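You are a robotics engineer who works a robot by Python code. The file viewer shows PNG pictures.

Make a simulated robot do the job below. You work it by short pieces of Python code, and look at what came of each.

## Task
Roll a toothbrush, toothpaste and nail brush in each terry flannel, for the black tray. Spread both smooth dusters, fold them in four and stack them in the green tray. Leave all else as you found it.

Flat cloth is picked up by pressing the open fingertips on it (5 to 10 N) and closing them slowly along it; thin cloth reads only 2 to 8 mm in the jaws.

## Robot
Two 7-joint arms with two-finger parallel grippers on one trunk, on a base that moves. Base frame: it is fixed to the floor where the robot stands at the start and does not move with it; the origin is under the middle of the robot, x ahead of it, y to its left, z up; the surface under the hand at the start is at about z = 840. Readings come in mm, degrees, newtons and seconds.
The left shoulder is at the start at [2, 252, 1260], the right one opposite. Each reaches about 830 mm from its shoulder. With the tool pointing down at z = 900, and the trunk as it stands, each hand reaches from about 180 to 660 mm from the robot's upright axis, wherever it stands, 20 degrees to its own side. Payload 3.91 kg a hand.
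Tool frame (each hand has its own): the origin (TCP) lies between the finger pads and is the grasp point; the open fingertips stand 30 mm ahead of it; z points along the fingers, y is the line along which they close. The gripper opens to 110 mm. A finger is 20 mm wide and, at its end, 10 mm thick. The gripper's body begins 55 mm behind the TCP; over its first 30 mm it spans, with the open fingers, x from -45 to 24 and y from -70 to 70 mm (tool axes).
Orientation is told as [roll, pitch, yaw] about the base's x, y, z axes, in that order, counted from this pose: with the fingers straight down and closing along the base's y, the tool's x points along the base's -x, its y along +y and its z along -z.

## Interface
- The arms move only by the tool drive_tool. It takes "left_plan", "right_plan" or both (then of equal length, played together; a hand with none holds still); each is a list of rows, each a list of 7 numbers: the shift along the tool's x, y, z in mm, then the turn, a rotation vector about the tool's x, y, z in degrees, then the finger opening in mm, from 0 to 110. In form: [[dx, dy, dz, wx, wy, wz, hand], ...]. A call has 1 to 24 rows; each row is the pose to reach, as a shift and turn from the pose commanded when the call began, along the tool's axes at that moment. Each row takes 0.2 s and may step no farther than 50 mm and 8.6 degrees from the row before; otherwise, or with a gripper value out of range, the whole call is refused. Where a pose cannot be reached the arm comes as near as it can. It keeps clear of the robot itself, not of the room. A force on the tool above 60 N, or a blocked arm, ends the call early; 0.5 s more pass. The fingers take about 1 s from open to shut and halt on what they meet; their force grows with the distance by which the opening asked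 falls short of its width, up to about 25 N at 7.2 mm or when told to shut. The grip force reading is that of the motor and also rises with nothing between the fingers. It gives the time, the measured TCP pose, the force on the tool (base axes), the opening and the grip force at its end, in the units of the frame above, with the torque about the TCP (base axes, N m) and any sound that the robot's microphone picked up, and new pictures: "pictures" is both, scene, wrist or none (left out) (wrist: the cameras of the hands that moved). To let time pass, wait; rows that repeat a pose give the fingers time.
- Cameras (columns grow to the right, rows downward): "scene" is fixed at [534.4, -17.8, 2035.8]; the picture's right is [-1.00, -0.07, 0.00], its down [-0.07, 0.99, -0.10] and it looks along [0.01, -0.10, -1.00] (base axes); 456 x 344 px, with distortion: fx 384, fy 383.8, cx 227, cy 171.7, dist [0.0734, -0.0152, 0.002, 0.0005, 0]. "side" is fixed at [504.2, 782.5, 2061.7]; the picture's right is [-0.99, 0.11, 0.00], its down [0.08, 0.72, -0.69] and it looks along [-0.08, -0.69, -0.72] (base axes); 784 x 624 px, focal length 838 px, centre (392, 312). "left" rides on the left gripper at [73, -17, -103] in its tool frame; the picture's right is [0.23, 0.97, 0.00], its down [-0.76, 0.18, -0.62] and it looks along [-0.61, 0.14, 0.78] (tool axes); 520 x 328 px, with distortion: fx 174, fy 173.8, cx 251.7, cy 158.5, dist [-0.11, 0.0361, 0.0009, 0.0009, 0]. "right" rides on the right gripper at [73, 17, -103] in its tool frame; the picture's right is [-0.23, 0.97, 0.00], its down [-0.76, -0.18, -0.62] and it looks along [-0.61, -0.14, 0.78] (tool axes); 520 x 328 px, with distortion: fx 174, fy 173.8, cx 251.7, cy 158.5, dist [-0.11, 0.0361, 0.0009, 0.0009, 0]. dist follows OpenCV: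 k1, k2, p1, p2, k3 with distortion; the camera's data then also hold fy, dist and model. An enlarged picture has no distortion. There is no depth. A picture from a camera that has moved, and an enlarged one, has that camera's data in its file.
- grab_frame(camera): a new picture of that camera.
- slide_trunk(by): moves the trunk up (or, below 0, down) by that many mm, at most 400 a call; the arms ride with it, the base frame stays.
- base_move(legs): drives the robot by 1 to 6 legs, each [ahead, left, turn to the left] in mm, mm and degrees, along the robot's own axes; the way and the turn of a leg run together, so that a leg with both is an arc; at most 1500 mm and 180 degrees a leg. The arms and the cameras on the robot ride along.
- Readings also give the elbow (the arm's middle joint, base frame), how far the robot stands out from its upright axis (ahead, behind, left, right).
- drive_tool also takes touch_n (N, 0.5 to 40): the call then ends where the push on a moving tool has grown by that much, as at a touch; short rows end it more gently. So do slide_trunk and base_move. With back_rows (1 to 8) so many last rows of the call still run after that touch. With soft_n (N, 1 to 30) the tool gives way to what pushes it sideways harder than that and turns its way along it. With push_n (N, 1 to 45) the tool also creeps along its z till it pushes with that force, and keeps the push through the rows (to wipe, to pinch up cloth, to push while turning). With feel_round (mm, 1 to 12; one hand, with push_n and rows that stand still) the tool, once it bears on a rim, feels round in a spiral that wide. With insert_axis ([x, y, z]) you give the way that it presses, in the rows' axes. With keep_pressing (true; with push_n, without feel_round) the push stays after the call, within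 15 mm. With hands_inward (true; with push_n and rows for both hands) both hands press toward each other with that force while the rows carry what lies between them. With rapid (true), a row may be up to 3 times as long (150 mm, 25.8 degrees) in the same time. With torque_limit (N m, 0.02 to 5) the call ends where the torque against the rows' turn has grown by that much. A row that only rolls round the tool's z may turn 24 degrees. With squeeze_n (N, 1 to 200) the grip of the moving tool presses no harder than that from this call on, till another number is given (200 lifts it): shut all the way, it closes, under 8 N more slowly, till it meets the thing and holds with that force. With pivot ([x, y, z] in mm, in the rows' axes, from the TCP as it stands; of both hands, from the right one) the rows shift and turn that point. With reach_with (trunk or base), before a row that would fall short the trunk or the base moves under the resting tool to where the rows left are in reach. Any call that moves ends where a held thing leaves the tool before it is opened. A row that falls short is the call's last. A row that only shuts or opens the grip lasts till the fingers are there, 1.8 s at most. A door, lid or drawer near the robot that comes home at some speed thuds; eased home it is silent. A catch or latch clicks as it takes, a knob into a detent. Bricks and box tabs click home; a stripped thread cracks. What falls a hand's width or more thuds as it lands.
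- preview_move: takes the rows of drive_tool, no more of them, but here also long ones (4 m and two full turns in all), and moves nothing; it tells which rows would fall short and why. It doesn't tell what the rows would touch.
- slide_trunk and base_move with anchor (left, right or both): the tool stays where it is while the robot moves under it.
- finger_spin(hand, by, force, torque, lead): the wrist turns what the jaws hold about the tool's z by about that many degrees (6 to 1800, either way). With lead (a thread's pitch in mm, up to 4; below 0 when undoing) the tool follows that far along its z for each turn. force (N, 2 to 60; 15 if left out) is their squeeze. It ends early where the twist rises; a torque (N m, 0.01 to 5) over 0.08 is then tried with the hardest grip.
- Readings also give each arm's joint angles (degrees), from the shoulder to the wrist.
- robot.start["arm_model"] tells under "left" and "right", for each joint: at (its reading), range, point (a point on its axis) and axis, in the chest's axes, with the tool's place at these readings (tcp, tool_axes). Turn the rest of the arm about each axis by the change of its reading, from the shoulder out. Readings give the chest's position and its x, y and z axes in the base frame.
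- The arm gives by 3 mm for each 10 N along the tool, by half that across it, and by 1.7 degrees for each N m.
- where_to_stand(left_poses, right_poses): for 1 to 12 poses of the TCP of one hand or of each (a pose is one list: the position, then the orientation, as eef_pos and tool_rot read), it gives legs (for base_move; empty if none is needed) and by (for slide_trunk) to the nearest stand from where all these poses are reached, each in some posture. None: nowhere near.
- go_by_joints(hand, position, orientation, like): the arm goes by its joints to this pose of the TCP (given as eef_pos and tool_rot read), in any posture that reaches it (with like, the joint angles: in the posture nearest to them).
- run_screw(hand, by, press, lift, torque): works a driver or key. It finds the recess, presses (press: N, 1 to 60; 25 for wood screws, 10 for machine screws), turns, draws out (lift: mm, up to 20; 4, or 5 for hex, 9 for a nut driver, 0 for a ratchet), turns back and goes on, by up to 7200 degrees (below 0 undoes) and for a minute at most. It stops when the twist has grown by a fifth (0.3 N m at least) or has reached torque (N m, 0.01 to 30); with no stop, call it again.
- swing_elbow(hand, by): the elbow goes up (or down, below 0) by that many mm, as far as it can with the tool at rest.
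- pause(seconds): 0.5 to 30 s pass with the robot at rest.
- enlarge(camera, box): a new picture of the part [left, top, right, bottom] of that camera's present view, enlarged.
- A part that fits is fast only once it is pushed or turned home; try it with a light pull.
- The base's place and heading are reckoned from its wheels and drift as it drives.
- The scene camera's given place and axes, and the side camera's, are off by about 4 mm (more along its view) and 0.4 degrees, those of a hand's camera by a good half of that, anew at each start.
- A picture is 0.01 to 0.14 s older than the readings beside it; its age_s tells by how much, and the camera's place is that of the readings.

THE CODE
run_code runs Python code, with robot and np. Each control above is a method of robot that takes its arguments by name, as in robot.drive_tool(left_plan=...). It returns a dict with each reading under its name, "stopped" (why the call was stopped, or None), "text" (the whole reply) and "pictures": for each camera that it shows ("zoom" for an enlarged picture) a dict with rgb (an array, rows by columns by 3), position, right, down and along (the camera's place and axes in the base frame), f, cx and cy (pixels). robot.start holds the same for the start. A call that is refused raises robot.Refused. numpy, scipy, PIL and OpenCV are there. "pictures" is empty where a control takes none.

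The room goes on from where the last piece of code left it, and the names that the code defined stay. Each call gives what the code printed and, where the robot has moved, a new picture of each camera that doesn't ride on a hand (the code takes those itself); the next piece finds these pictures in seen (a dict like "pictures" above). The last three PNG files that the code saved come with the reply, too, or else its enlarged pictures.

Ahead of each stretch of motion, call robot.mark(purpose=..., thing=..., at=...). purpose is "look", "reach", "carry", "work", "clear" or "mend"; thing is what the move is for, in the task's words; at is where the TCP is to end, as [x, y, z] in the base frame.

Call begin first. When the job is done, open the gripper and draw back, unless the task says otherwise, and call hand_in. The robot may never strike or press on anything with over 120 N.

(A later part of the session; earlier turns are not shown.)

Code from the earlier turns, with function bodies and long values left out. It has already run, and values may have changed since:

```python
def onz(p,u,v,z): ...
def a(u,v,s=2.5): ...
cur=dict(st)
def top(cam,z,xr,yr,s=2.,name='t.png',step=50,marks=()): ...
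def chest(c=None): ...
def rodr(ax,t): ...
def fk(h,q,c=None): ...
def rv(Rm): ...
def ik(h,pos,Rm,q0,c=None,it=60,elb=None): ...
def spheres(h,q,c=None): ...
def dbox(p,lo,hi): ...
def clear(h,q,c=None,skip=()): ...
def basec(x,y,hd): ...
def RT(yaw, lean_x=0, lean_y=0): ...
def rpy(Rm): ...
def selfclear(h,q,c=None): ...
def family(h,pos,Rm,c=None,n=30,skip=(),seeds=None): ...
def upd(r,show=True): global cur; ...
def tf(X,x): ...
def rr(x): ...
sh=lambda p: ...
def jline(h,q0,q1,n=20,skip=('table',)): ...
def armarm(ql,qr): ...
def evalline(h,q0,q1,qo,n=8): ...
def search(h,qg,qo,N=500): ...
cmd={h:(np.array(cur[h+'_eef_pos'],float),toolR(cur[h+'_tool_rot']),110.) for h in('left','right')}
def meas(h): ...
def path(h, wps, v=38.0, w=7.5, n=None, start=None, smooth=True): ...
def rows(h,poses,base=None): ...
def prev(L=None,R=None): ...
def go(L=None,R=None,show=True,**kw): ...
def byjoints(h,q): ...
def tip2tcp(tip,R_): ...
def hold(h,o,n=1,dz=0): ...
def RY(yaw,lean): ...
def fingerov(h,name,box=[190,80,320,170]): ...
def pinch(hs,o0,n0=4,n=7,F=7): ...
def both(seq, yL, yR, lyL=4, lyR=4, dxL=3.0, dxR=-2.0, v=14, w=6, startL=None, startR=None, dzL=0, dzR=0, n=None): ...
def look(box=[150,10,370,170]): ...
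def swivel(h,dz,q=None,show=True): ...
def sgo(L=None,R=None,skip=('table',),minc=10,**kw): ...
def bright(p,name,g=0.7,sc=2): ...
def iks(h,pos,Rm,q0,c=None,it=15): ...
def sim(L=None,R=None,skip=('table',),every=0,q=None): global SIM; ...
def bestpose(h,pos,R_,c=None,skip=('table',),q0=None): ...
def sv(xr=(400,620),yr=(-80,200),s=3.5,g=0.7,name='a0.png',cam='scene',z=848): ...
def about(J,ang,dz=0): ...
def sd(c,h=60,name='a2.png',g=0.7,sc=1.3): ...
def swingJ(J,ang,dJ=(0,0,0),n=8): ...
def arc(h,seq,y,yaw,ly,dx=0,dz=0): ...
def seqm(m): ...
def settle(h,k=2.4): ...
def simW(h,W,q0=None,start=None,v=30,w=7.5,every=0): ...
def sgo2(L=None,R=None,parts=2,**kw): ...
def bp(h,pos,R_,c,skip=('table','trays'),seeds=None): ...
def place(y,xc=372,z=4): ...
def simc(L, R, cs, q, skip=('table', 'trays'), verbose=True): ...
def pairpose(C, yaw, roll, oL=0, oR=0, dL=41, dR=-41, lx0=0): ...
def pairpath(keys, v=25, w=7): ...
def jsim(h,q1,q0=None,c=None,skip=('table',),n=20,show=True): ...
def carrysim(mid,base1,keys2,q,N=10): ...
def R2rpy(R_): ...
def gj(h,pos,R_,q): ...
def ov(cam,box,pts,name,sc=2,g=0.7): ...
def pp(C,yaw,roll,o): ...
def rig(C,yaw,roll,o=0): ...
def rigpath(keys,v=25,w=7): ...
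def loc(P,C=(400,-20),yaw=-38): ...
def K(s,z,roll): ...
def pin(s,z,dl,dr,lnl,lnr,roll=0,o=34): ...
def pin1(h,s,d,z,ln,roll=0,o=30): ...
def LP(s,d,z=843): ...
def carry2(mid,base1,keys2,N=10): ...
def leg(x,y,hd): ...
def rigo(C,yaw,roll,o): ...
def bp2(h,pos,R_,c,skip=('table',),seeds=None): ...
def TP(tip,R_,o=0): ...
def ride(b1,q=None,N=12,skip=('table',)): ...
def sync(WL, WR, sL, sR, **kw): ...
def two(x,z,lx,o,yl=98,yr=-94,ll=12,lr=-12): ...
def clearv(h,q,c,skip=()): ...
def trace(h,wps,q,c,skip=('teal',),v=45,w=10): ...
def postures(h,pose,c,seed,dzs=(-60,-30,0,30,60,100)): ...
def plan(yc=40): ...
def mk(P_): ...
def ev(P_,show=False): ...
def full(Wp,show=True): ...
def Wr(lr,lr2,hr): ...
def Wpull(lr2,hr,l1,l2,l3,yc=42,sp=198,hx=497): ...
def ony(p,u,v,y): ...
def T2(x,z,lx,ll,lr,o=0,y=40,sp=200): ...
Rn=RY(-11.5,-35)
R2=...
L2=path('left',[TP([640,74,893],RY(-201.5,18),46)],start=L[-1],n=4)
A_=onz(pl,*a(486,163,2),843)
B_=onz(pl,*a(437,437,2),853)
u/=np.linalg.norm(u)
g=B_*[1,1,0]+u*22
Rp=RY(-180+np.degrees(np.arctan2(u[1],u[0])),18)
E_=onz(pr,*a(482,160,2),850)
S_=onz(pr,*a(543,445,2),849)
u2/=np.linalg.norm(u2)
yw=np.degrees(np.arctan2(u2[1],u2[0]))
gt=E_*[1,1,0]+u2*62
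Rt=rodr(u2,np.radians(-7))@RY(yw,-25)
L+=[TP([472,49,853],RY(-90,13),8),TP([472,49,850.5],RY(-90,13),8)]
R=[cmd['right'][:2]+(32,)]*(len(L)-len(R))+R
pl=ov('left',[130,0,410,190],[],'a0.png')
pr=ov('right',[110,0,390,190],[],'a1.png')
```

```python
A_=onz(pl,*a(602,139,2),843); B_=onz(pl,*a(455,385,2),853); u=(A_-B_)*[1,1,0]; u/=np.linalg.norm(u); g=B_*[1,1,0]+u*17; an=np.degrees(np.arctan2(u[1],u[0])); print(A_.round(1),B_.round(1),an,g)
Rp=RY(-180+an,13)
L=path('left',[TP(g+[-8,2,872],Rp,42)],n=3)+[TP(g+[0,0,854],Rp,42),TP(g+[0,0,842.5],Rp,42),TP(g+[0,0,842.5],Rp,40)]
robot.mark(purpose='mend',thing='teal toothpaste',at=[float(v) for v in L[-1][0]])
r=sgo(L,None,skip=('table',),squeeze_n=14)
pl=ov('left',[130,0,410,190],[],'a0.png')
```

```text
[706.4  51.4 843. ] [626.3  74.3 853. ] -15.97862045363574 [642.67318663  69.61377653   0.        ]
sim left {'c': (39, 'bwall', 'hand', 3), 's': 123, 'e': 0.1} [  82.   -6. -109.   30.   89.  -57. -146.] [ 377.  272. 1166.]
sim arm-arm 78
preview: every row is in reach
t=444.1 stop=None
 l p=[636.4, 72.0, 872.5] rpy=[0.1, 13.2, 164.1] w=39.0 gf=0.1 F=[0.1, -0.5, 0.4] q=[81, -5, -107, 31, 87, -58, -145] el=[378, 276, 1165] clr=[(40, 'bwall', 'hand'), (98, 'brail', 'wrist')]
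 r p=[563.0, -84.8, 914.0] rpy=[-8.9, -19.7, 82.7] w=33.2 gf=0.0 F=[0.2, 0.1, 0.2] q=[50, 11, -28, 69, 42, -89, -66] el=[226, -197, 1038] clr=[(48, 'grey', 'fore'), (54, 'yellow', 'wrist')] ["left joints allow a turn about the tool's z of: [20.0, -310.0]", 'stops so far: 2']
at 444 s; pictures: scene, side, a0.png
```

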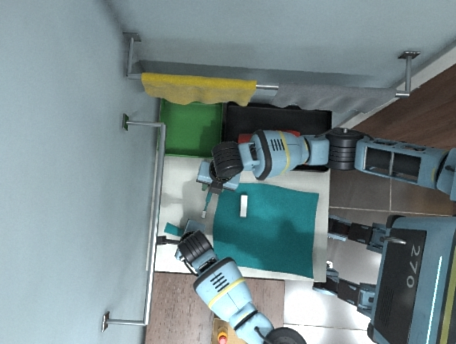

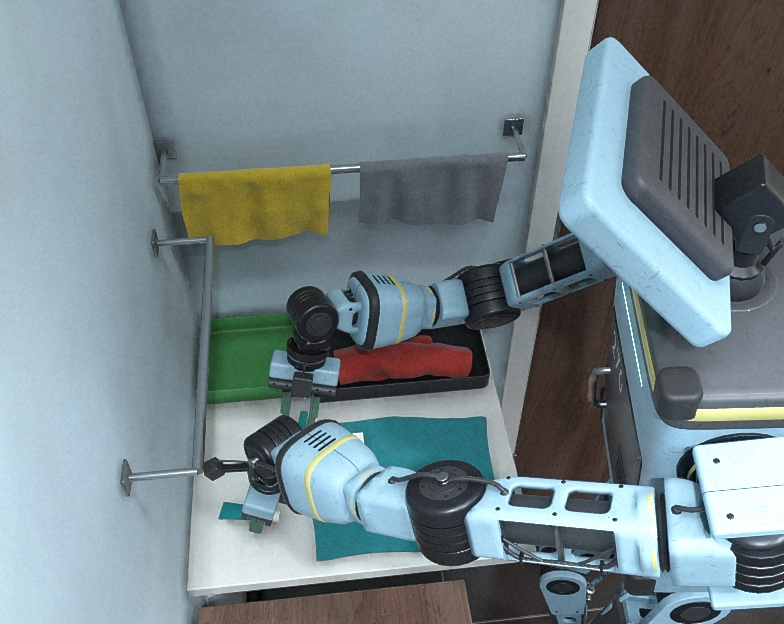

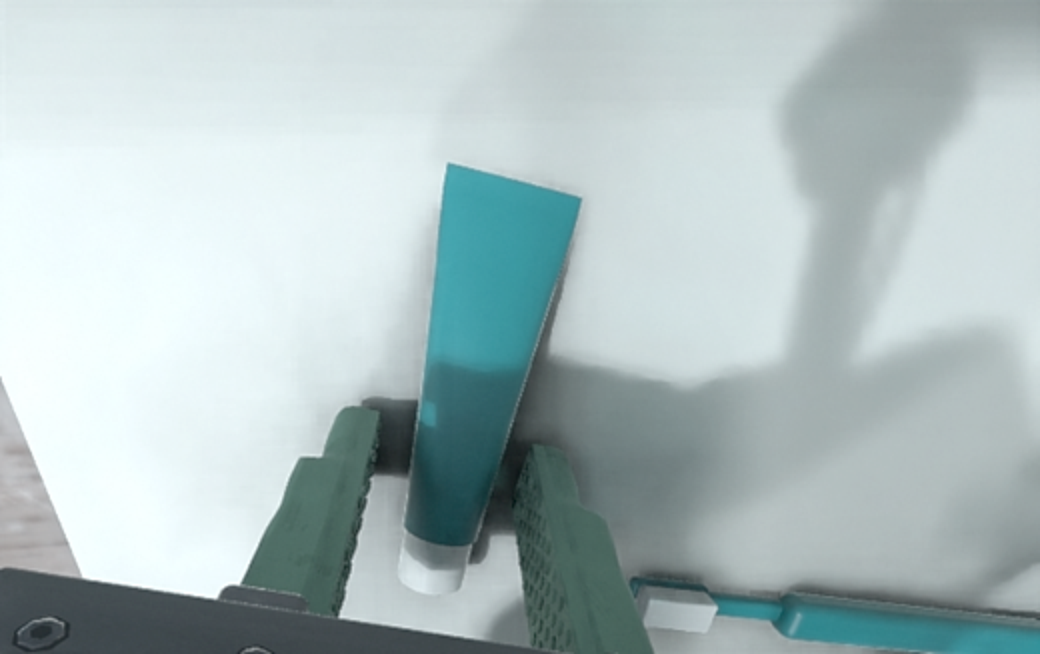

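```python
r=go([TP(g+[0,0,840.8],Rp,o) for o in(32,20,0)],None,squeeze_n=14)
assert 18<cur['left_width']<27
L=path('left',[TP(g+[-1,0,850],Rp,0),TP(g+[-8,0,870],Rp,0),TP([590,68,890],RY(-165,13),0),TP([490,50,882],RY(-95,13),0),TP([473,45,862],RY(-90,13),0)],v=30,w=8.3)
L+=[TP([472,44,851],RY(-90,13),0),TP([472,44,846],RY(-90,13),0)]
R=path('right',[TP(gt+[-1,-2,868],Rt,30),TP(gt+[0,0,848],Rt,30)],n=6)+[TP(gt+[0,0,845],Rt,o) for o in(30,18,0)]
R=[cmd['right'][:2]+(33,)]*(len(L)-len(R))+R
robot.mark(purpose='carry',thing='teal toothpaste',at=[float(v) for v in L[-1][0]])
print(len(L)); r=sgo(L,R,skip=('table',),squeeze_n=14)
pl=ov('left',[130,0,410,190],[],'a0.png'); pr=ov('right',[110,0,390,190],[],'a1.png')
```

```text
t=445.4 stop=None
 l p=[636.5, 72.1, 871.2] rpy=[0.1, 13.2, 164.1] w=23.5 gf=14.6 F=[0.4, -0.1, 0.2] q=[81, -6, -107, 30, 87, -58, -145] el=[377, 274, 1164] clr=[(39, 'bwall', 'hand'), (99, 'brail', 'wrist')]
 r p=[563.1, -84.8, 914.1] rpy=[-8.9, -19.7, 82.7] w=33.2 gf=0.1 F=[0.1, 0.0, 0.0] q=[50, 11, -28, 69, 42, -89, -66] el=[226, -197, 1038] clr=[(48, 'grey', 'fore'), (54, 'yellow', 'wrist')] ["left joints allow a turn about the tool's z of: [20.0, -310.0]", 'stops so far: 2']
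17
sim left {'c': (47, 'bwall', 'hand', 0), 's': 121, 'e': 0.3} [  84.   -8. -111.   57.   87.  -80.  -13.] [ 377.  263. 1179.]
sim right {'c': (35, 'trays', 'hand', 14), 's': 126, 'e': 0.2} [ 48.   9. -26.  62.  44. -82. -70.] [ 221. -190. 1030.]
sim arm-arm 27
preview: every row is in reach
t=449.7 stop=None
 l p=[472.1, 37.1, 876.4] rpy=[0.3, 13.0, -90.0] w=23.5 gf=14.9 F=[0.2, -0.5, 0.4] q=[85, -8, -113, 57, 89, -79, -12] el=[378, 261, 1186] clr=[(148, 'trays', 'hand'), (170, 'brail', 'fore')]
 r p=[567.2, -84.1, 875.0] rpy=[-7.9, -24.9, 80.2] w=13.5 gf=12.6 F=[-0.4, 0.4, 2.7] q=[48, 9, -26, 62, 45, -82, -70] el=[221, -190, 1031] clr=[(38, 'trays', 'hand'), (58, 'grey', 'up')] ["left joints allow a turn about the tool's z of: [160.0, -180.0]", "right joints allow a turn about the tool's z of: [210.0, -110.0]", 'stops so far: 2']
at 450 s; pictures: scene, side, a0.png, a1.png
```

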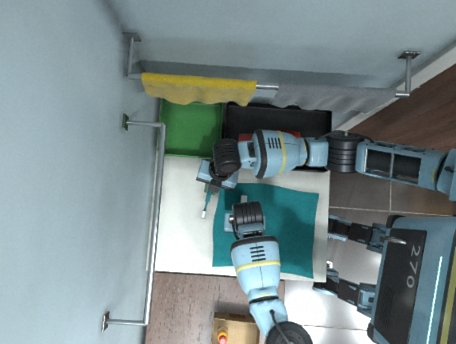

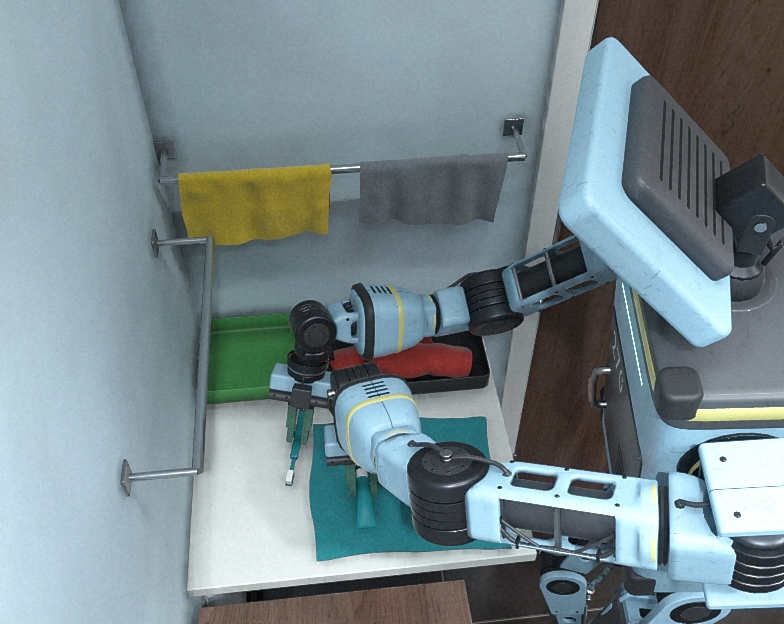

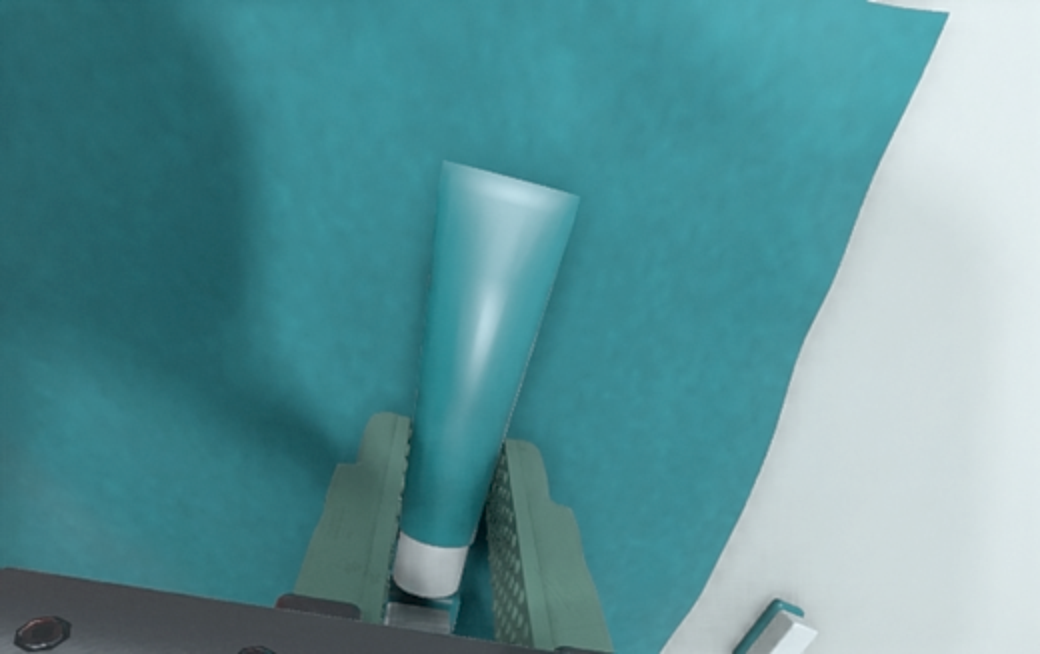

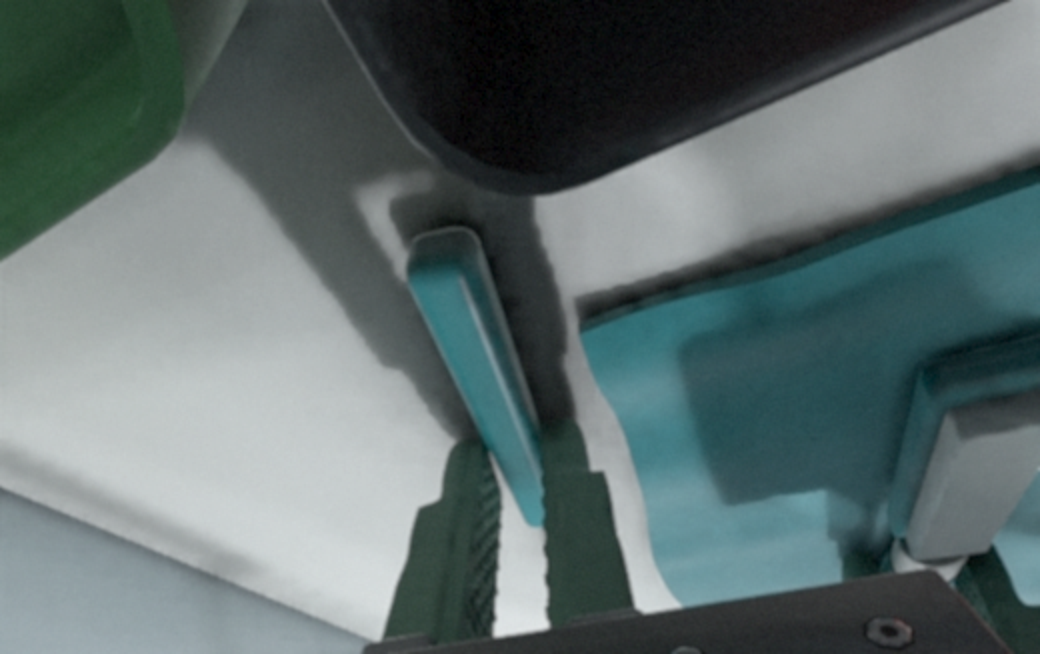

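```python
L=[TP([472,44,844.5],RY(-90,13),0),TP([472,44,844.5],RY(-90,13),34),TP([472,44,858],RY(-90,13),36),TP([474,50,880],RY(-90,9),36)]
L+=path('left',[TP([528,92,885],RY(-90,-14),30)],start=L[-1])
R=[TP(gt+[0,0,845],Rt,21),TP(gt+[0,0,841.5],Rt,21),TP(gt+[0,0,841.5],Rt,21),TP(gt+[0,0,841.5],Rt,0)]
robot.mark(purpose='reach',thing='teal toothbrush',at=[float(v) for v in R[-1][0]])
r=sgo(L,R,skip=('table',),squeeze_n=16)
pr=ov('right',[110,0,390,190],[],'a1.png'); sv((380,640),(-160,190),2.6,name='a2.png')
```

```text
sim left {'c': (106, 'brail', 'wrist', 7), 's': 120, 'e': 0.2} [  87.   18. -104.   78.   89.  -58.  -21.] [ 405.  410. 1198.]
sim right {'c': (32, 'trays', 'hand', 1), 's': 126, 'e': 0} [ 48.   9. -26.  61.  45. -81. -71.] [ 221. -189. 1030.]
sim arm-arm 27
preview: every row is in reach
t=451.8 stop=None
 l p=[527.8, 99.8, 915.3] rpy=[0.2, -14.1, -90.1] w=30.2 gf=0.0 F=[0.3, -0.2, 0.1] q=[87, 19, -104, 78, 89, -59, -21] el=[405, 411, 1198] clr=[(105, 'brail', 'wrist'), (118, 'box', 'hand')]
 r p=[565.9, -84.1, 872.2] rpy=[-7.9, -24.9, 80.1] w=13.2 gf=14.9 F=[-1.8, 0.9, 5.3] q=[48, 9, -26, 62, 45, -82, -70] el=[220, -190, 1029] clr=[(35, 'trays', 'hand'), (60, 'grey', 'up')] ["left joints allow a turn about the tool's z of: [150.0, -190.0]", "right joints allow a turn about the tool's z of: [210.0, -110.0]", 'stops so far: 2']
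at 452 s; pictures: scene, side, a1.png, a2.png
```

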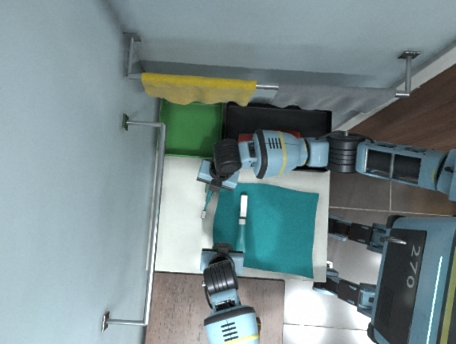

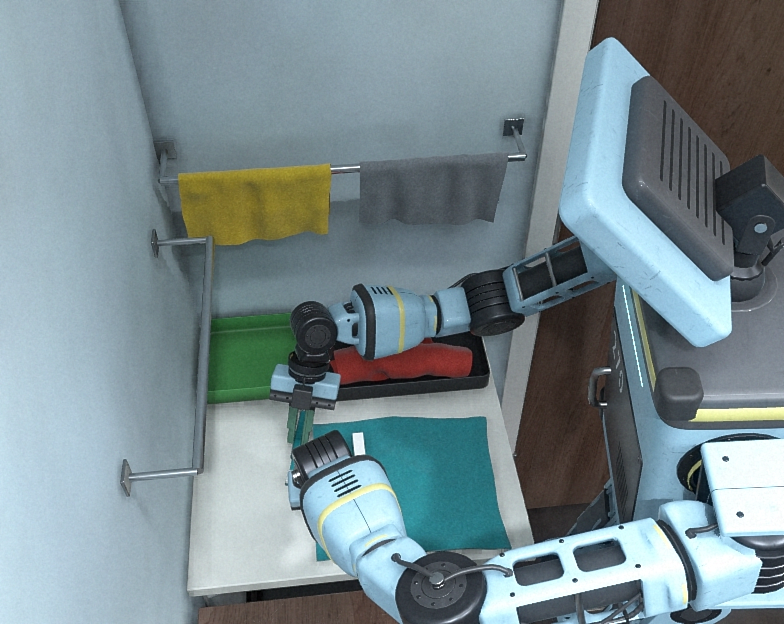

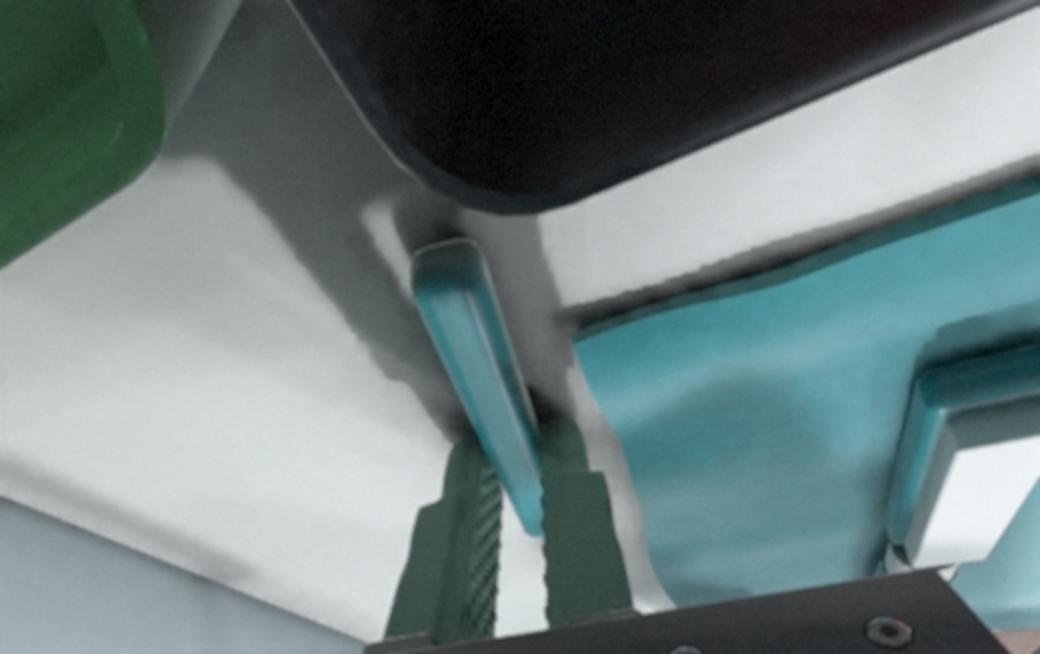

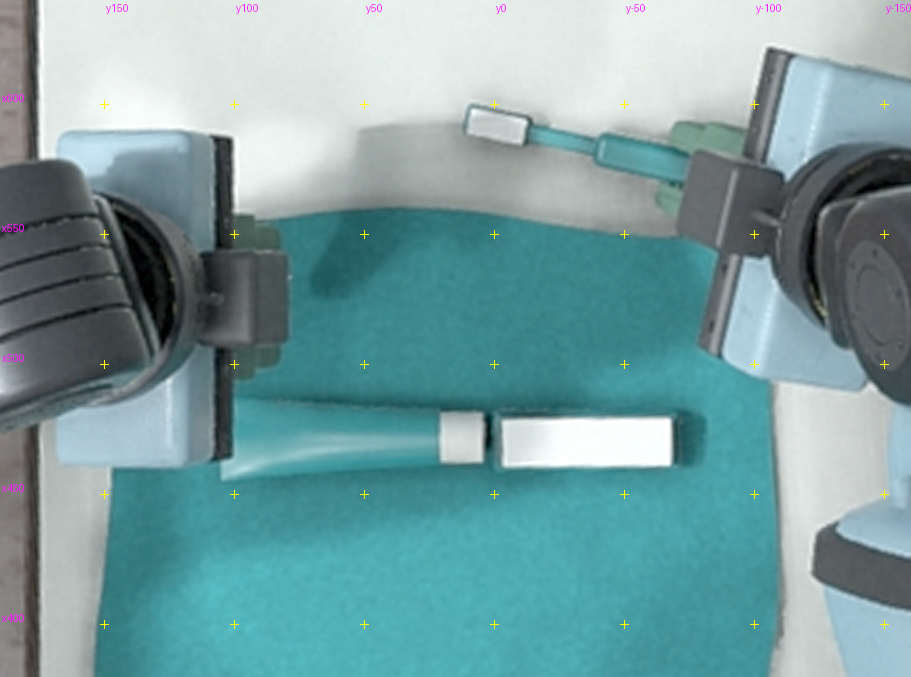

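```python
Rt2=rodr([0,0,1],np.radians(90-yw))@Rt
R=[TP(gt+[0,0,850],Rt,0),TP(gt+[-5,0,868],Rt,0)]+path('right',[TP([505,-45,874],Rt2,0),TP([489.5,3,871],Rt2,0)],start=TP(gt+[-5,0,868],Rt,0),v=26)
R+=[TP([489.5,3,868.5],Rt2,0),TP([489.5,3,868.5],Rt2,24),TP([489.5,3,868.5],Rt2,28)]
robot.mark(purpose='carry',thing='teal toothbrush',at=[float(v) for v in R[-1][0]])
r=sgo(None,R,skip=('table',))
pr=ov('right',[110,0,390,190],[],'a1.png'); pl=ov('left',[130,0,410,190],[((x,y,843),str(x) if y==92 else '') for x in(490,510,530,550) for y in(62,92,122)],'a0.png'); sv((380,640),(-160,190),2.6,name='a2.png')
```

```text
sim right {'c': (40, 'trays', 'hand', 0), 's': 110, 'e': 0} [ 39.  10. -31.  85.  46. -92. -67.] [ 181. -186.  995.]
sim arm-arm 76
preview: every row is in reach
t=454.0 stop=None
 l p=[528.2, 100.0, 915.2] rpy=[0.2, -13.9, -90.0] w=30.2 gf=0.0 F=[-0.2, -0.4, 0.0] q=[87, 19, -104, 78, 89, -59, -21] el=[405, 411, 1198] clr=[(105, 'brail', 'wrist'), (118, 'box', 'hand')]
 r p=[486.3, -10.1, 897.4] rpy=[-8.1, -25.0, 93.2] w=28.0 gf=0.0 F=[0.4, 0.0, 1.8] q=[39, 11, -31, 86, 46, -92, -66] el=[180, -189, 996] clr=[(65, 'trays', 'hand'), (88, 'grey', 'up')] ["right joints allow a turn about the tool's z of: [120.0, -120.0]", 'stops so far: 2']
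at 454 s; pictures: scene, side, a1.png, a0.png, a2.png
```

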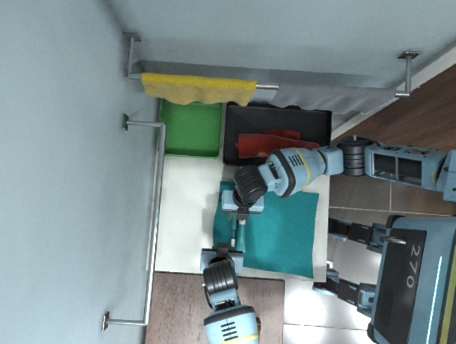

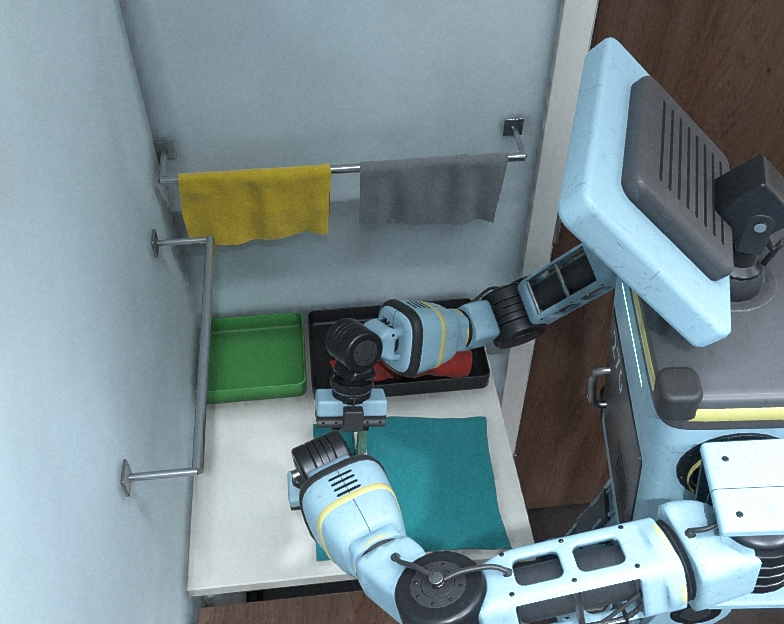

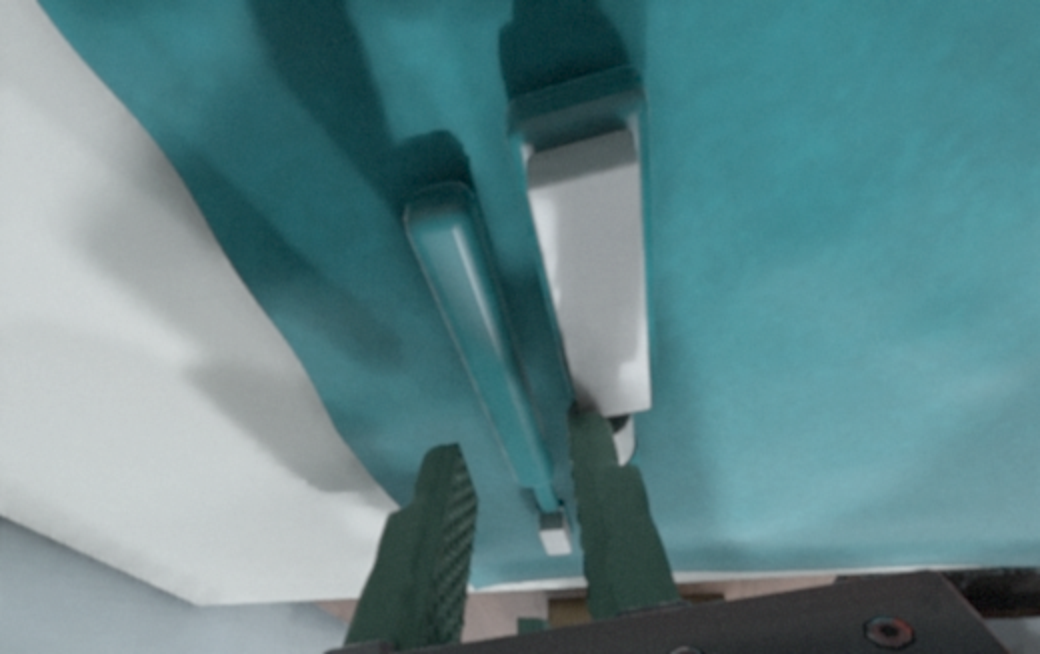

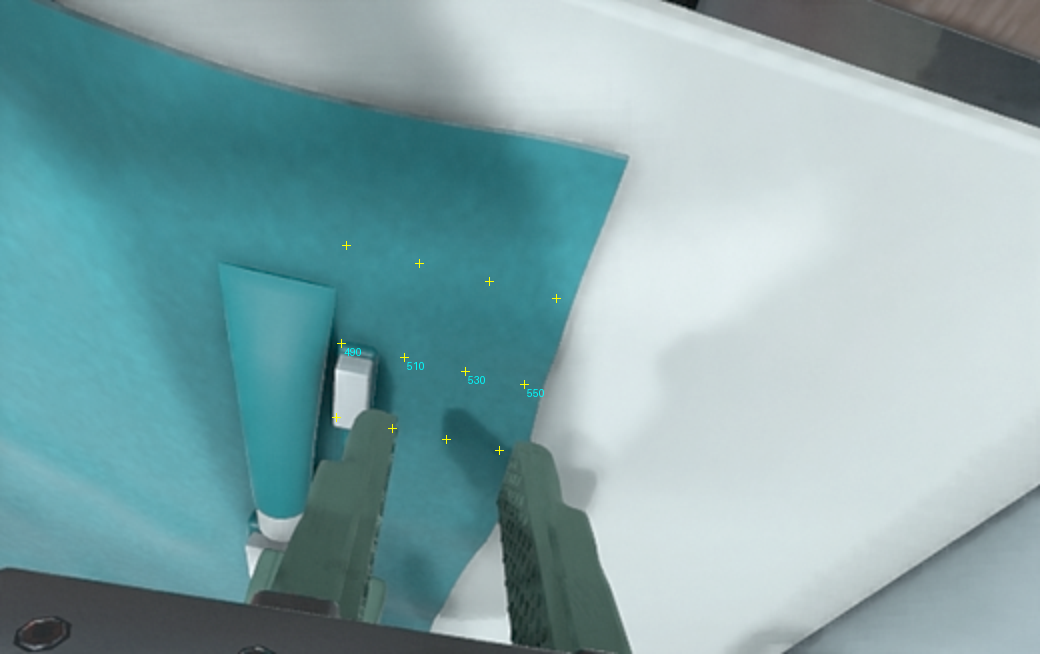

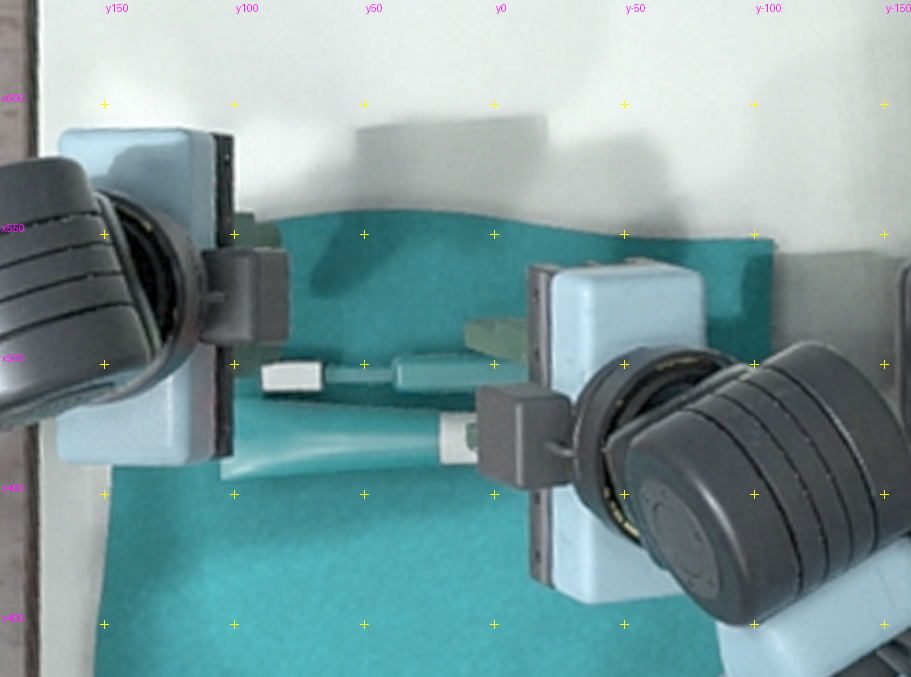

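```python
def PP(h,x,y,z,lx=0,o=30,ly=None):
    ly=(14 if h=='left' else -20) if ly is None else ly
    return TP([x,y,z+9*abs(np.sin(np.radians(ly)))],RT(-90 if h=='left' else 90,lx,ly),o)
L=path('left',[PP('left',535,112,862)],n=4); R=[TP([491,0,882],Rt2,30)]+path('right',[PP('right',520,-60,880,-3),PP('right',524,-78,862)],start=TP([491,0,882],Rt2,30),n=3)
robot.mark(purpose='reach',thing='teal flannel hem',at=[535,119,872])
r=sgo(L,R,skip=('table',))
pl=ov('left',[170,20,370,150],[((x,y,843),str(x) if y==112 else '') for x in(510,520,550,560) for y in(92,112,132)],'a0.png')
pr=ov('right',[140,20,340,150],[((x,y,843),str(x) if y==-78 else '') for x in(499,509,539,549) for y in(-58,-78,-98)],'a1.png')
```

```text
sim left {'c': (88, 'box', 'hand', 3), 's': 182, 'e': 0.1} [  85.   20. -104.   76.   89.  -57.  -24.] [ 402.  421. 1187.]
sim right {'c': (46, 'grey', 'up', 3), 's': 115, 'e': 0.2} [ 49.  12. -30.  68.  49. -96. -74.] [ 222. -206. 1037.]
sim arm-arm 82
preview: every row is in reach
t=455.3 stop=None
 l p=[535.6, 119.3, 894.2] rpy=[0.2, -13.9, -90.1] w=30.2 gf=0.1 F=[0.2, -0.5, -0.1] q=[85, 20, -104, 77, 88, -57, -24] el=[402, 422, 1187] clr=[(89, 'box', 'hand'), (114, 'brail', 'wrist')]
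 r p=[523.9, -87.8, 895.7] rpy=[-0.3, -20.3, 90.1] w=31.0 gf=0.1 F=[0.1, -0.1, 0.4] q=[49, 13, -30, 68, 49, -96, -74] el=[221, -208, 1037] clr=[(45, 'grey', 'up'), (54, 'yellow', 'wrist')] ["left joints allow a turn about the tool's z of: [140.0, -190.0]", "right joints allow a turn about the tool's z of: [230.0, -100.0]", 'stops so far: 2']
at 455 s; pictures: scene, side, a0.png, a1.png
```

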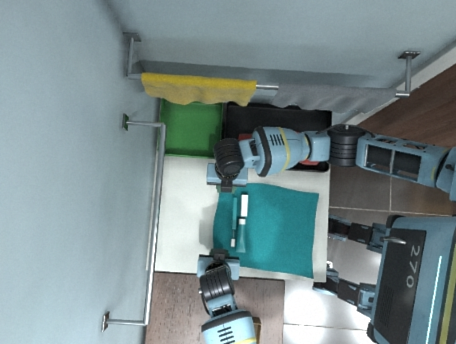

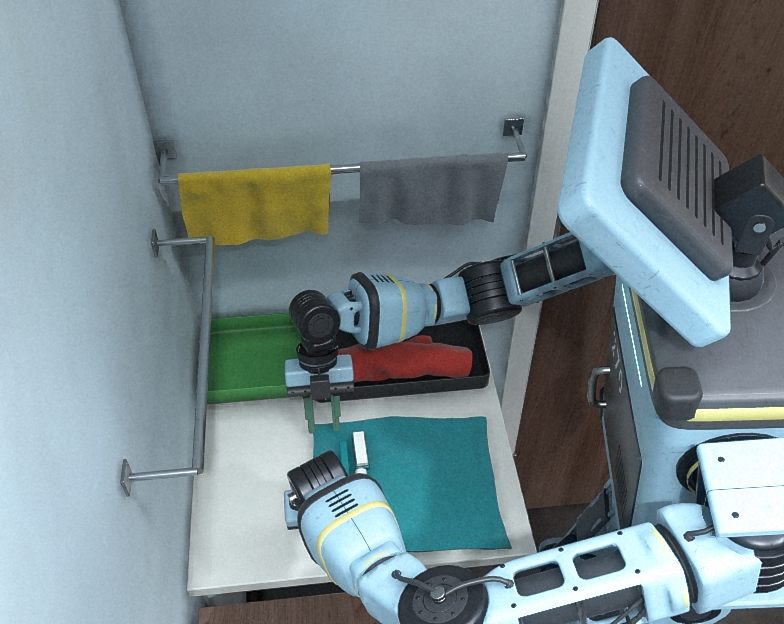

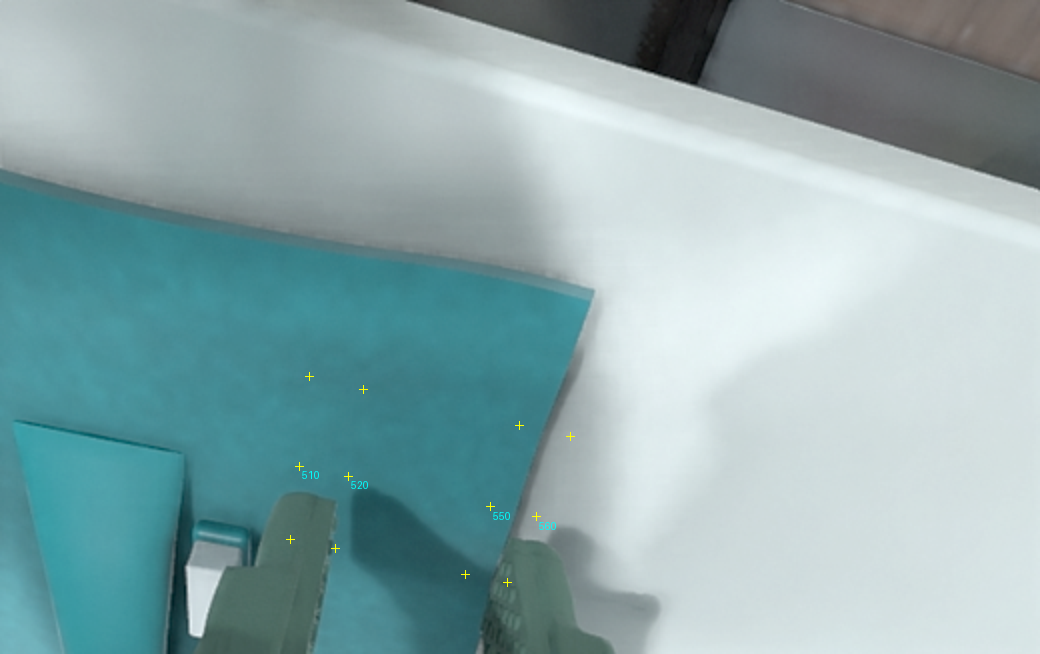

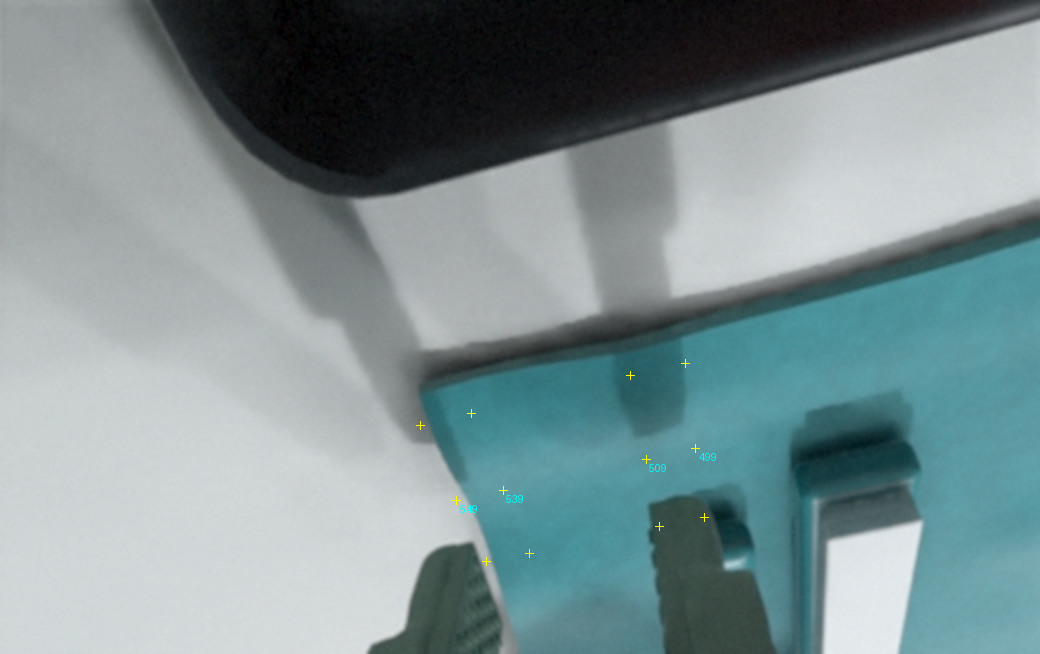

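```python
L=[PP('left',535,112,z) for z in(850,843)]; R=[PP('right',524.5,-78,z) for z in(849,842)]
r=sgo(L,R,skip=('table',),show=False)
r=pinch(['left','right'],30,n0=3,n=6)
pl=ov('left',[150,20,370,160],[],'a0.png'); pr=ov('right',[140,20,360,160],[],'a1.png'); sv((380,640),(-160,190),2.6,name='a2.png')
```

```text
sim left {'c': (76, 'box', 'hand', 1), 's': 182, 'e': 0.2} [  83.   19. -104.   74.   88.  -56.  -25.] [ 400.  417. 1175.]
sim right {'c': (48, 'grey', 'up', 0), 's': 135, 'e': 0.1} [ 49.  12. -31.  65.  49. -94. -76.] [ 220. -204. 1034.]
sim arm-arm 166
preview: every row is in reach
t=460.1 stop=None
 l p=[534.6, 117.5, 873.3] rpy=[0.4, -14.2, -90.2] w=4.0 gf=15.7 F=[-1.2, -1.2, 6.3] q=[82, 19, -104, 74, 88, -56, -25] el=[399, 416, 1173] clr=[(76, 'box', 'hand'), (131, 'brail', 'wrist')]
 r p=[524.6, -85.7, 874.6] rpy=[-0.5, -20.2, 90.2] w=4.5 gf=16.6 F=[-0.8, 0.4, 7.5] q=[49, 12, -31, 65, 49, -93, -76] el=[221, -203, 1034] clr=[(49, 'grey', 'up'), (50, 'trays', 'hand')] ["left joints allow a turn about the tool's z of: [140.0, -200.0]", "right joints allow a turn about the tool's z of: [240.0, -100.0]", 'stops so far: 2']
at 460 s; pictures: scene, side, a0.png, a1.png, a2.png
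```

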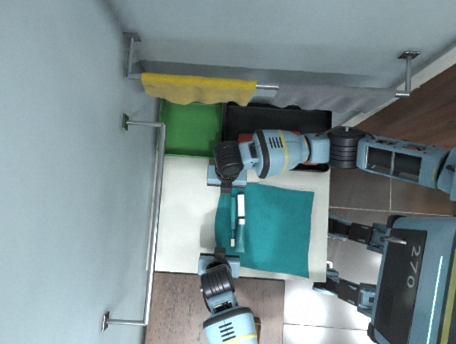

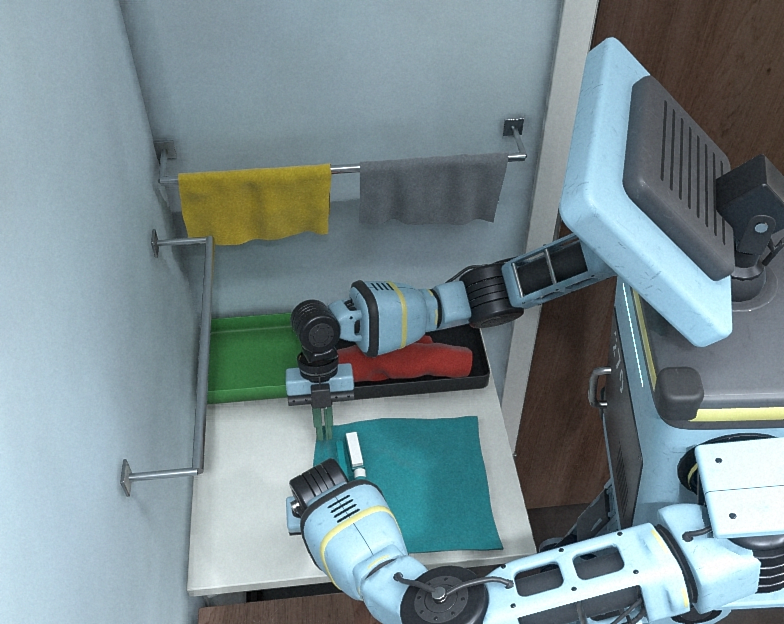

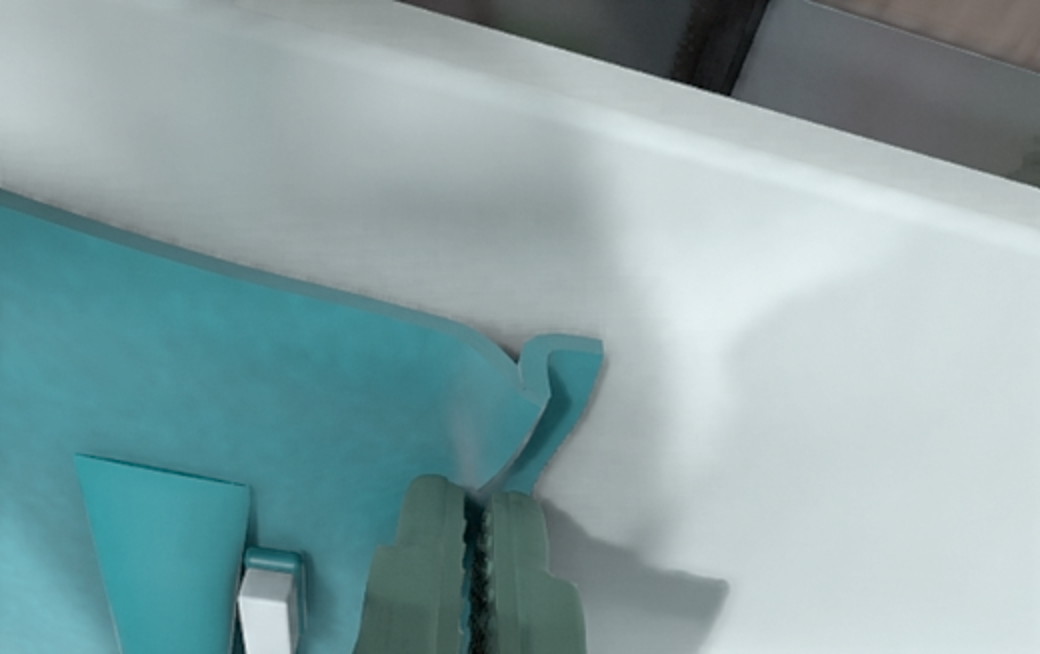

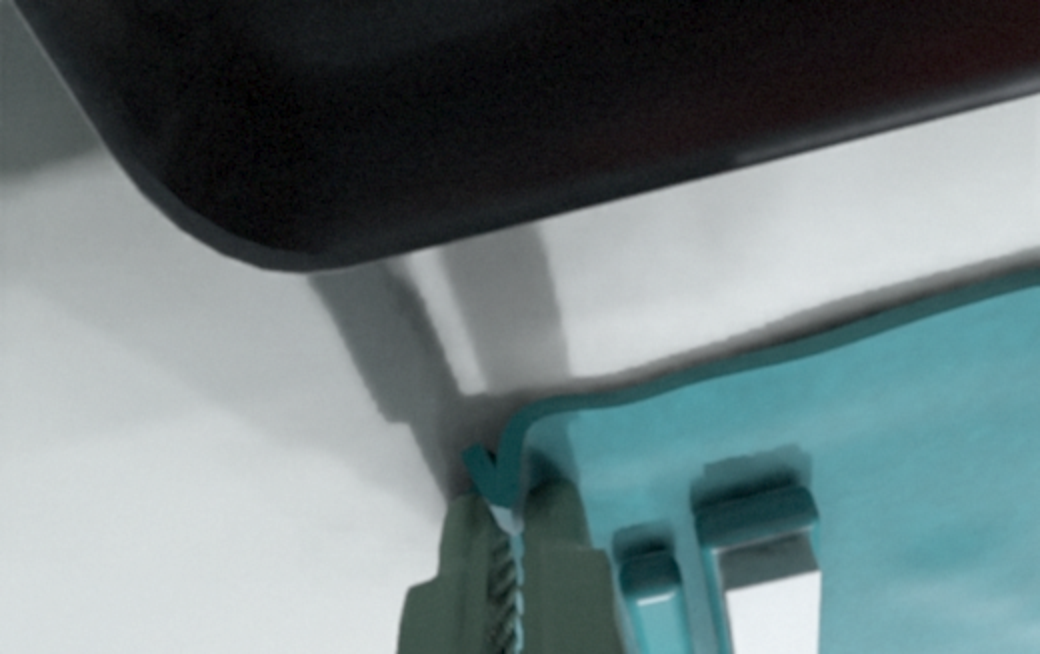

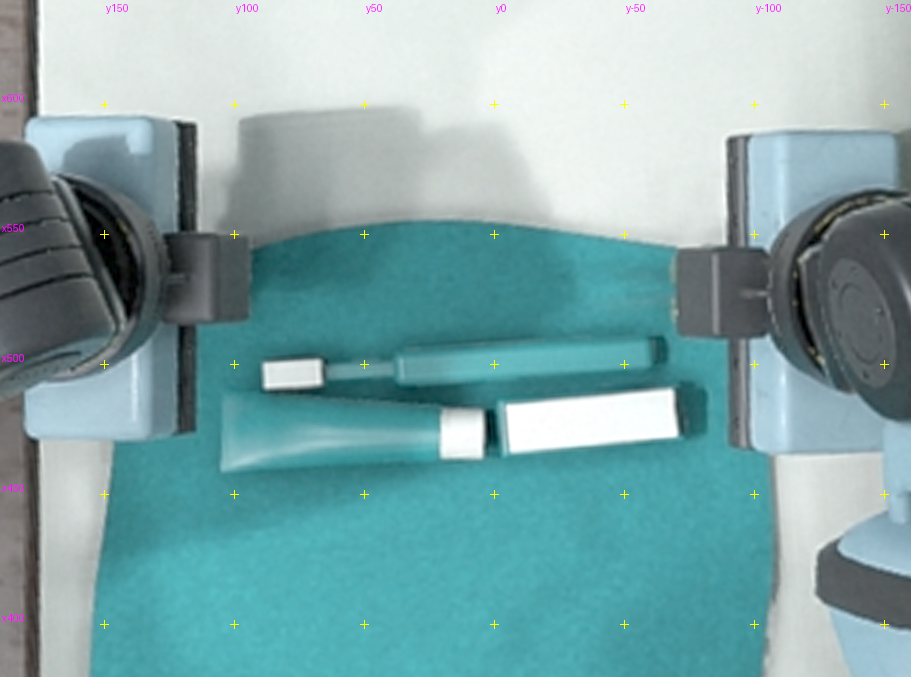

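```python
settle('left'); settle('right')
L=[PP('left',x,y,z,lx,0) for x,y,z,lx in((534,112,851,-3),(529,113,864,-8),(518,114,875,-14),(503,115,881,-20),(488,115,880,-26),(475,115,874,-31))]
R=[PP('right',x,y,z,lx,0) for x,y,z,lx in((524,-78,850,-3),(520,-79,861,-8),(512,-80,871,-14),(501,-81,878,-20),(489,-81,879,-26),(477,-81,875,-31))]
robot.mark(purpose='work',thing='teal flannel',at=[float(v) for v in L[-1][0]])
r=sgo(L,R,skip=('table',))
pl=ov('left',[150,20,370,160],[],'a0.png'); pr=ov('right',[140,20,360,160],[],'a1.png'); sv((360,620),(-160,190),2.6,name='a2.png')
```

```text
sim left {'c': (77, 'box', 'hand', 5), 's': 172, 'e': 0.1} [  86.   24. -115.  110.   32.  -64.   24.] [ 398.  446. 1189.]
sim right {'c': (24, 'frame', 'up', 5), 's': 136, 'e': 0} [ 25.  25. -26. 106.  40. -74. -73.] [  89. -256.  977.]
sim arm-arm 166
preview: every row is in reach
t=462.0 stop=None
 l p=[460.6, 121.5, 901.4] rpy=[31.8, -12.3, -97.5] w=3.2 gf=13.8 F=[0.5, -4.0, 0.4] q=[85, 25, -113, 111, 31, -64, 24] el=[397, 449, 1184] clr=[(77, 'box', 'hand'), (136, 'counter', 'hand')]
 r p=[461.8, -89.8, 902.6] rpy=[-32.4, -17.2, 100.9] w=4.0 gf=15.7 F=[-0.9, 3.6, 0.0] q=[25, 25, -27, 106, 40, -74, -73] el=[90, -257, 977] clr=[(22, 'frame', 'up'), (40, 'rwall', 'up')] ["left joints allow a turn about the tool's z of: [230.0, -220.0]", "right joints allow a turn about the tool's z of: [110.0, -200.0]", 'stops so far: 2']
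at 462 s; pictures: scene, side, a0.png, a1.png, a2.png
```

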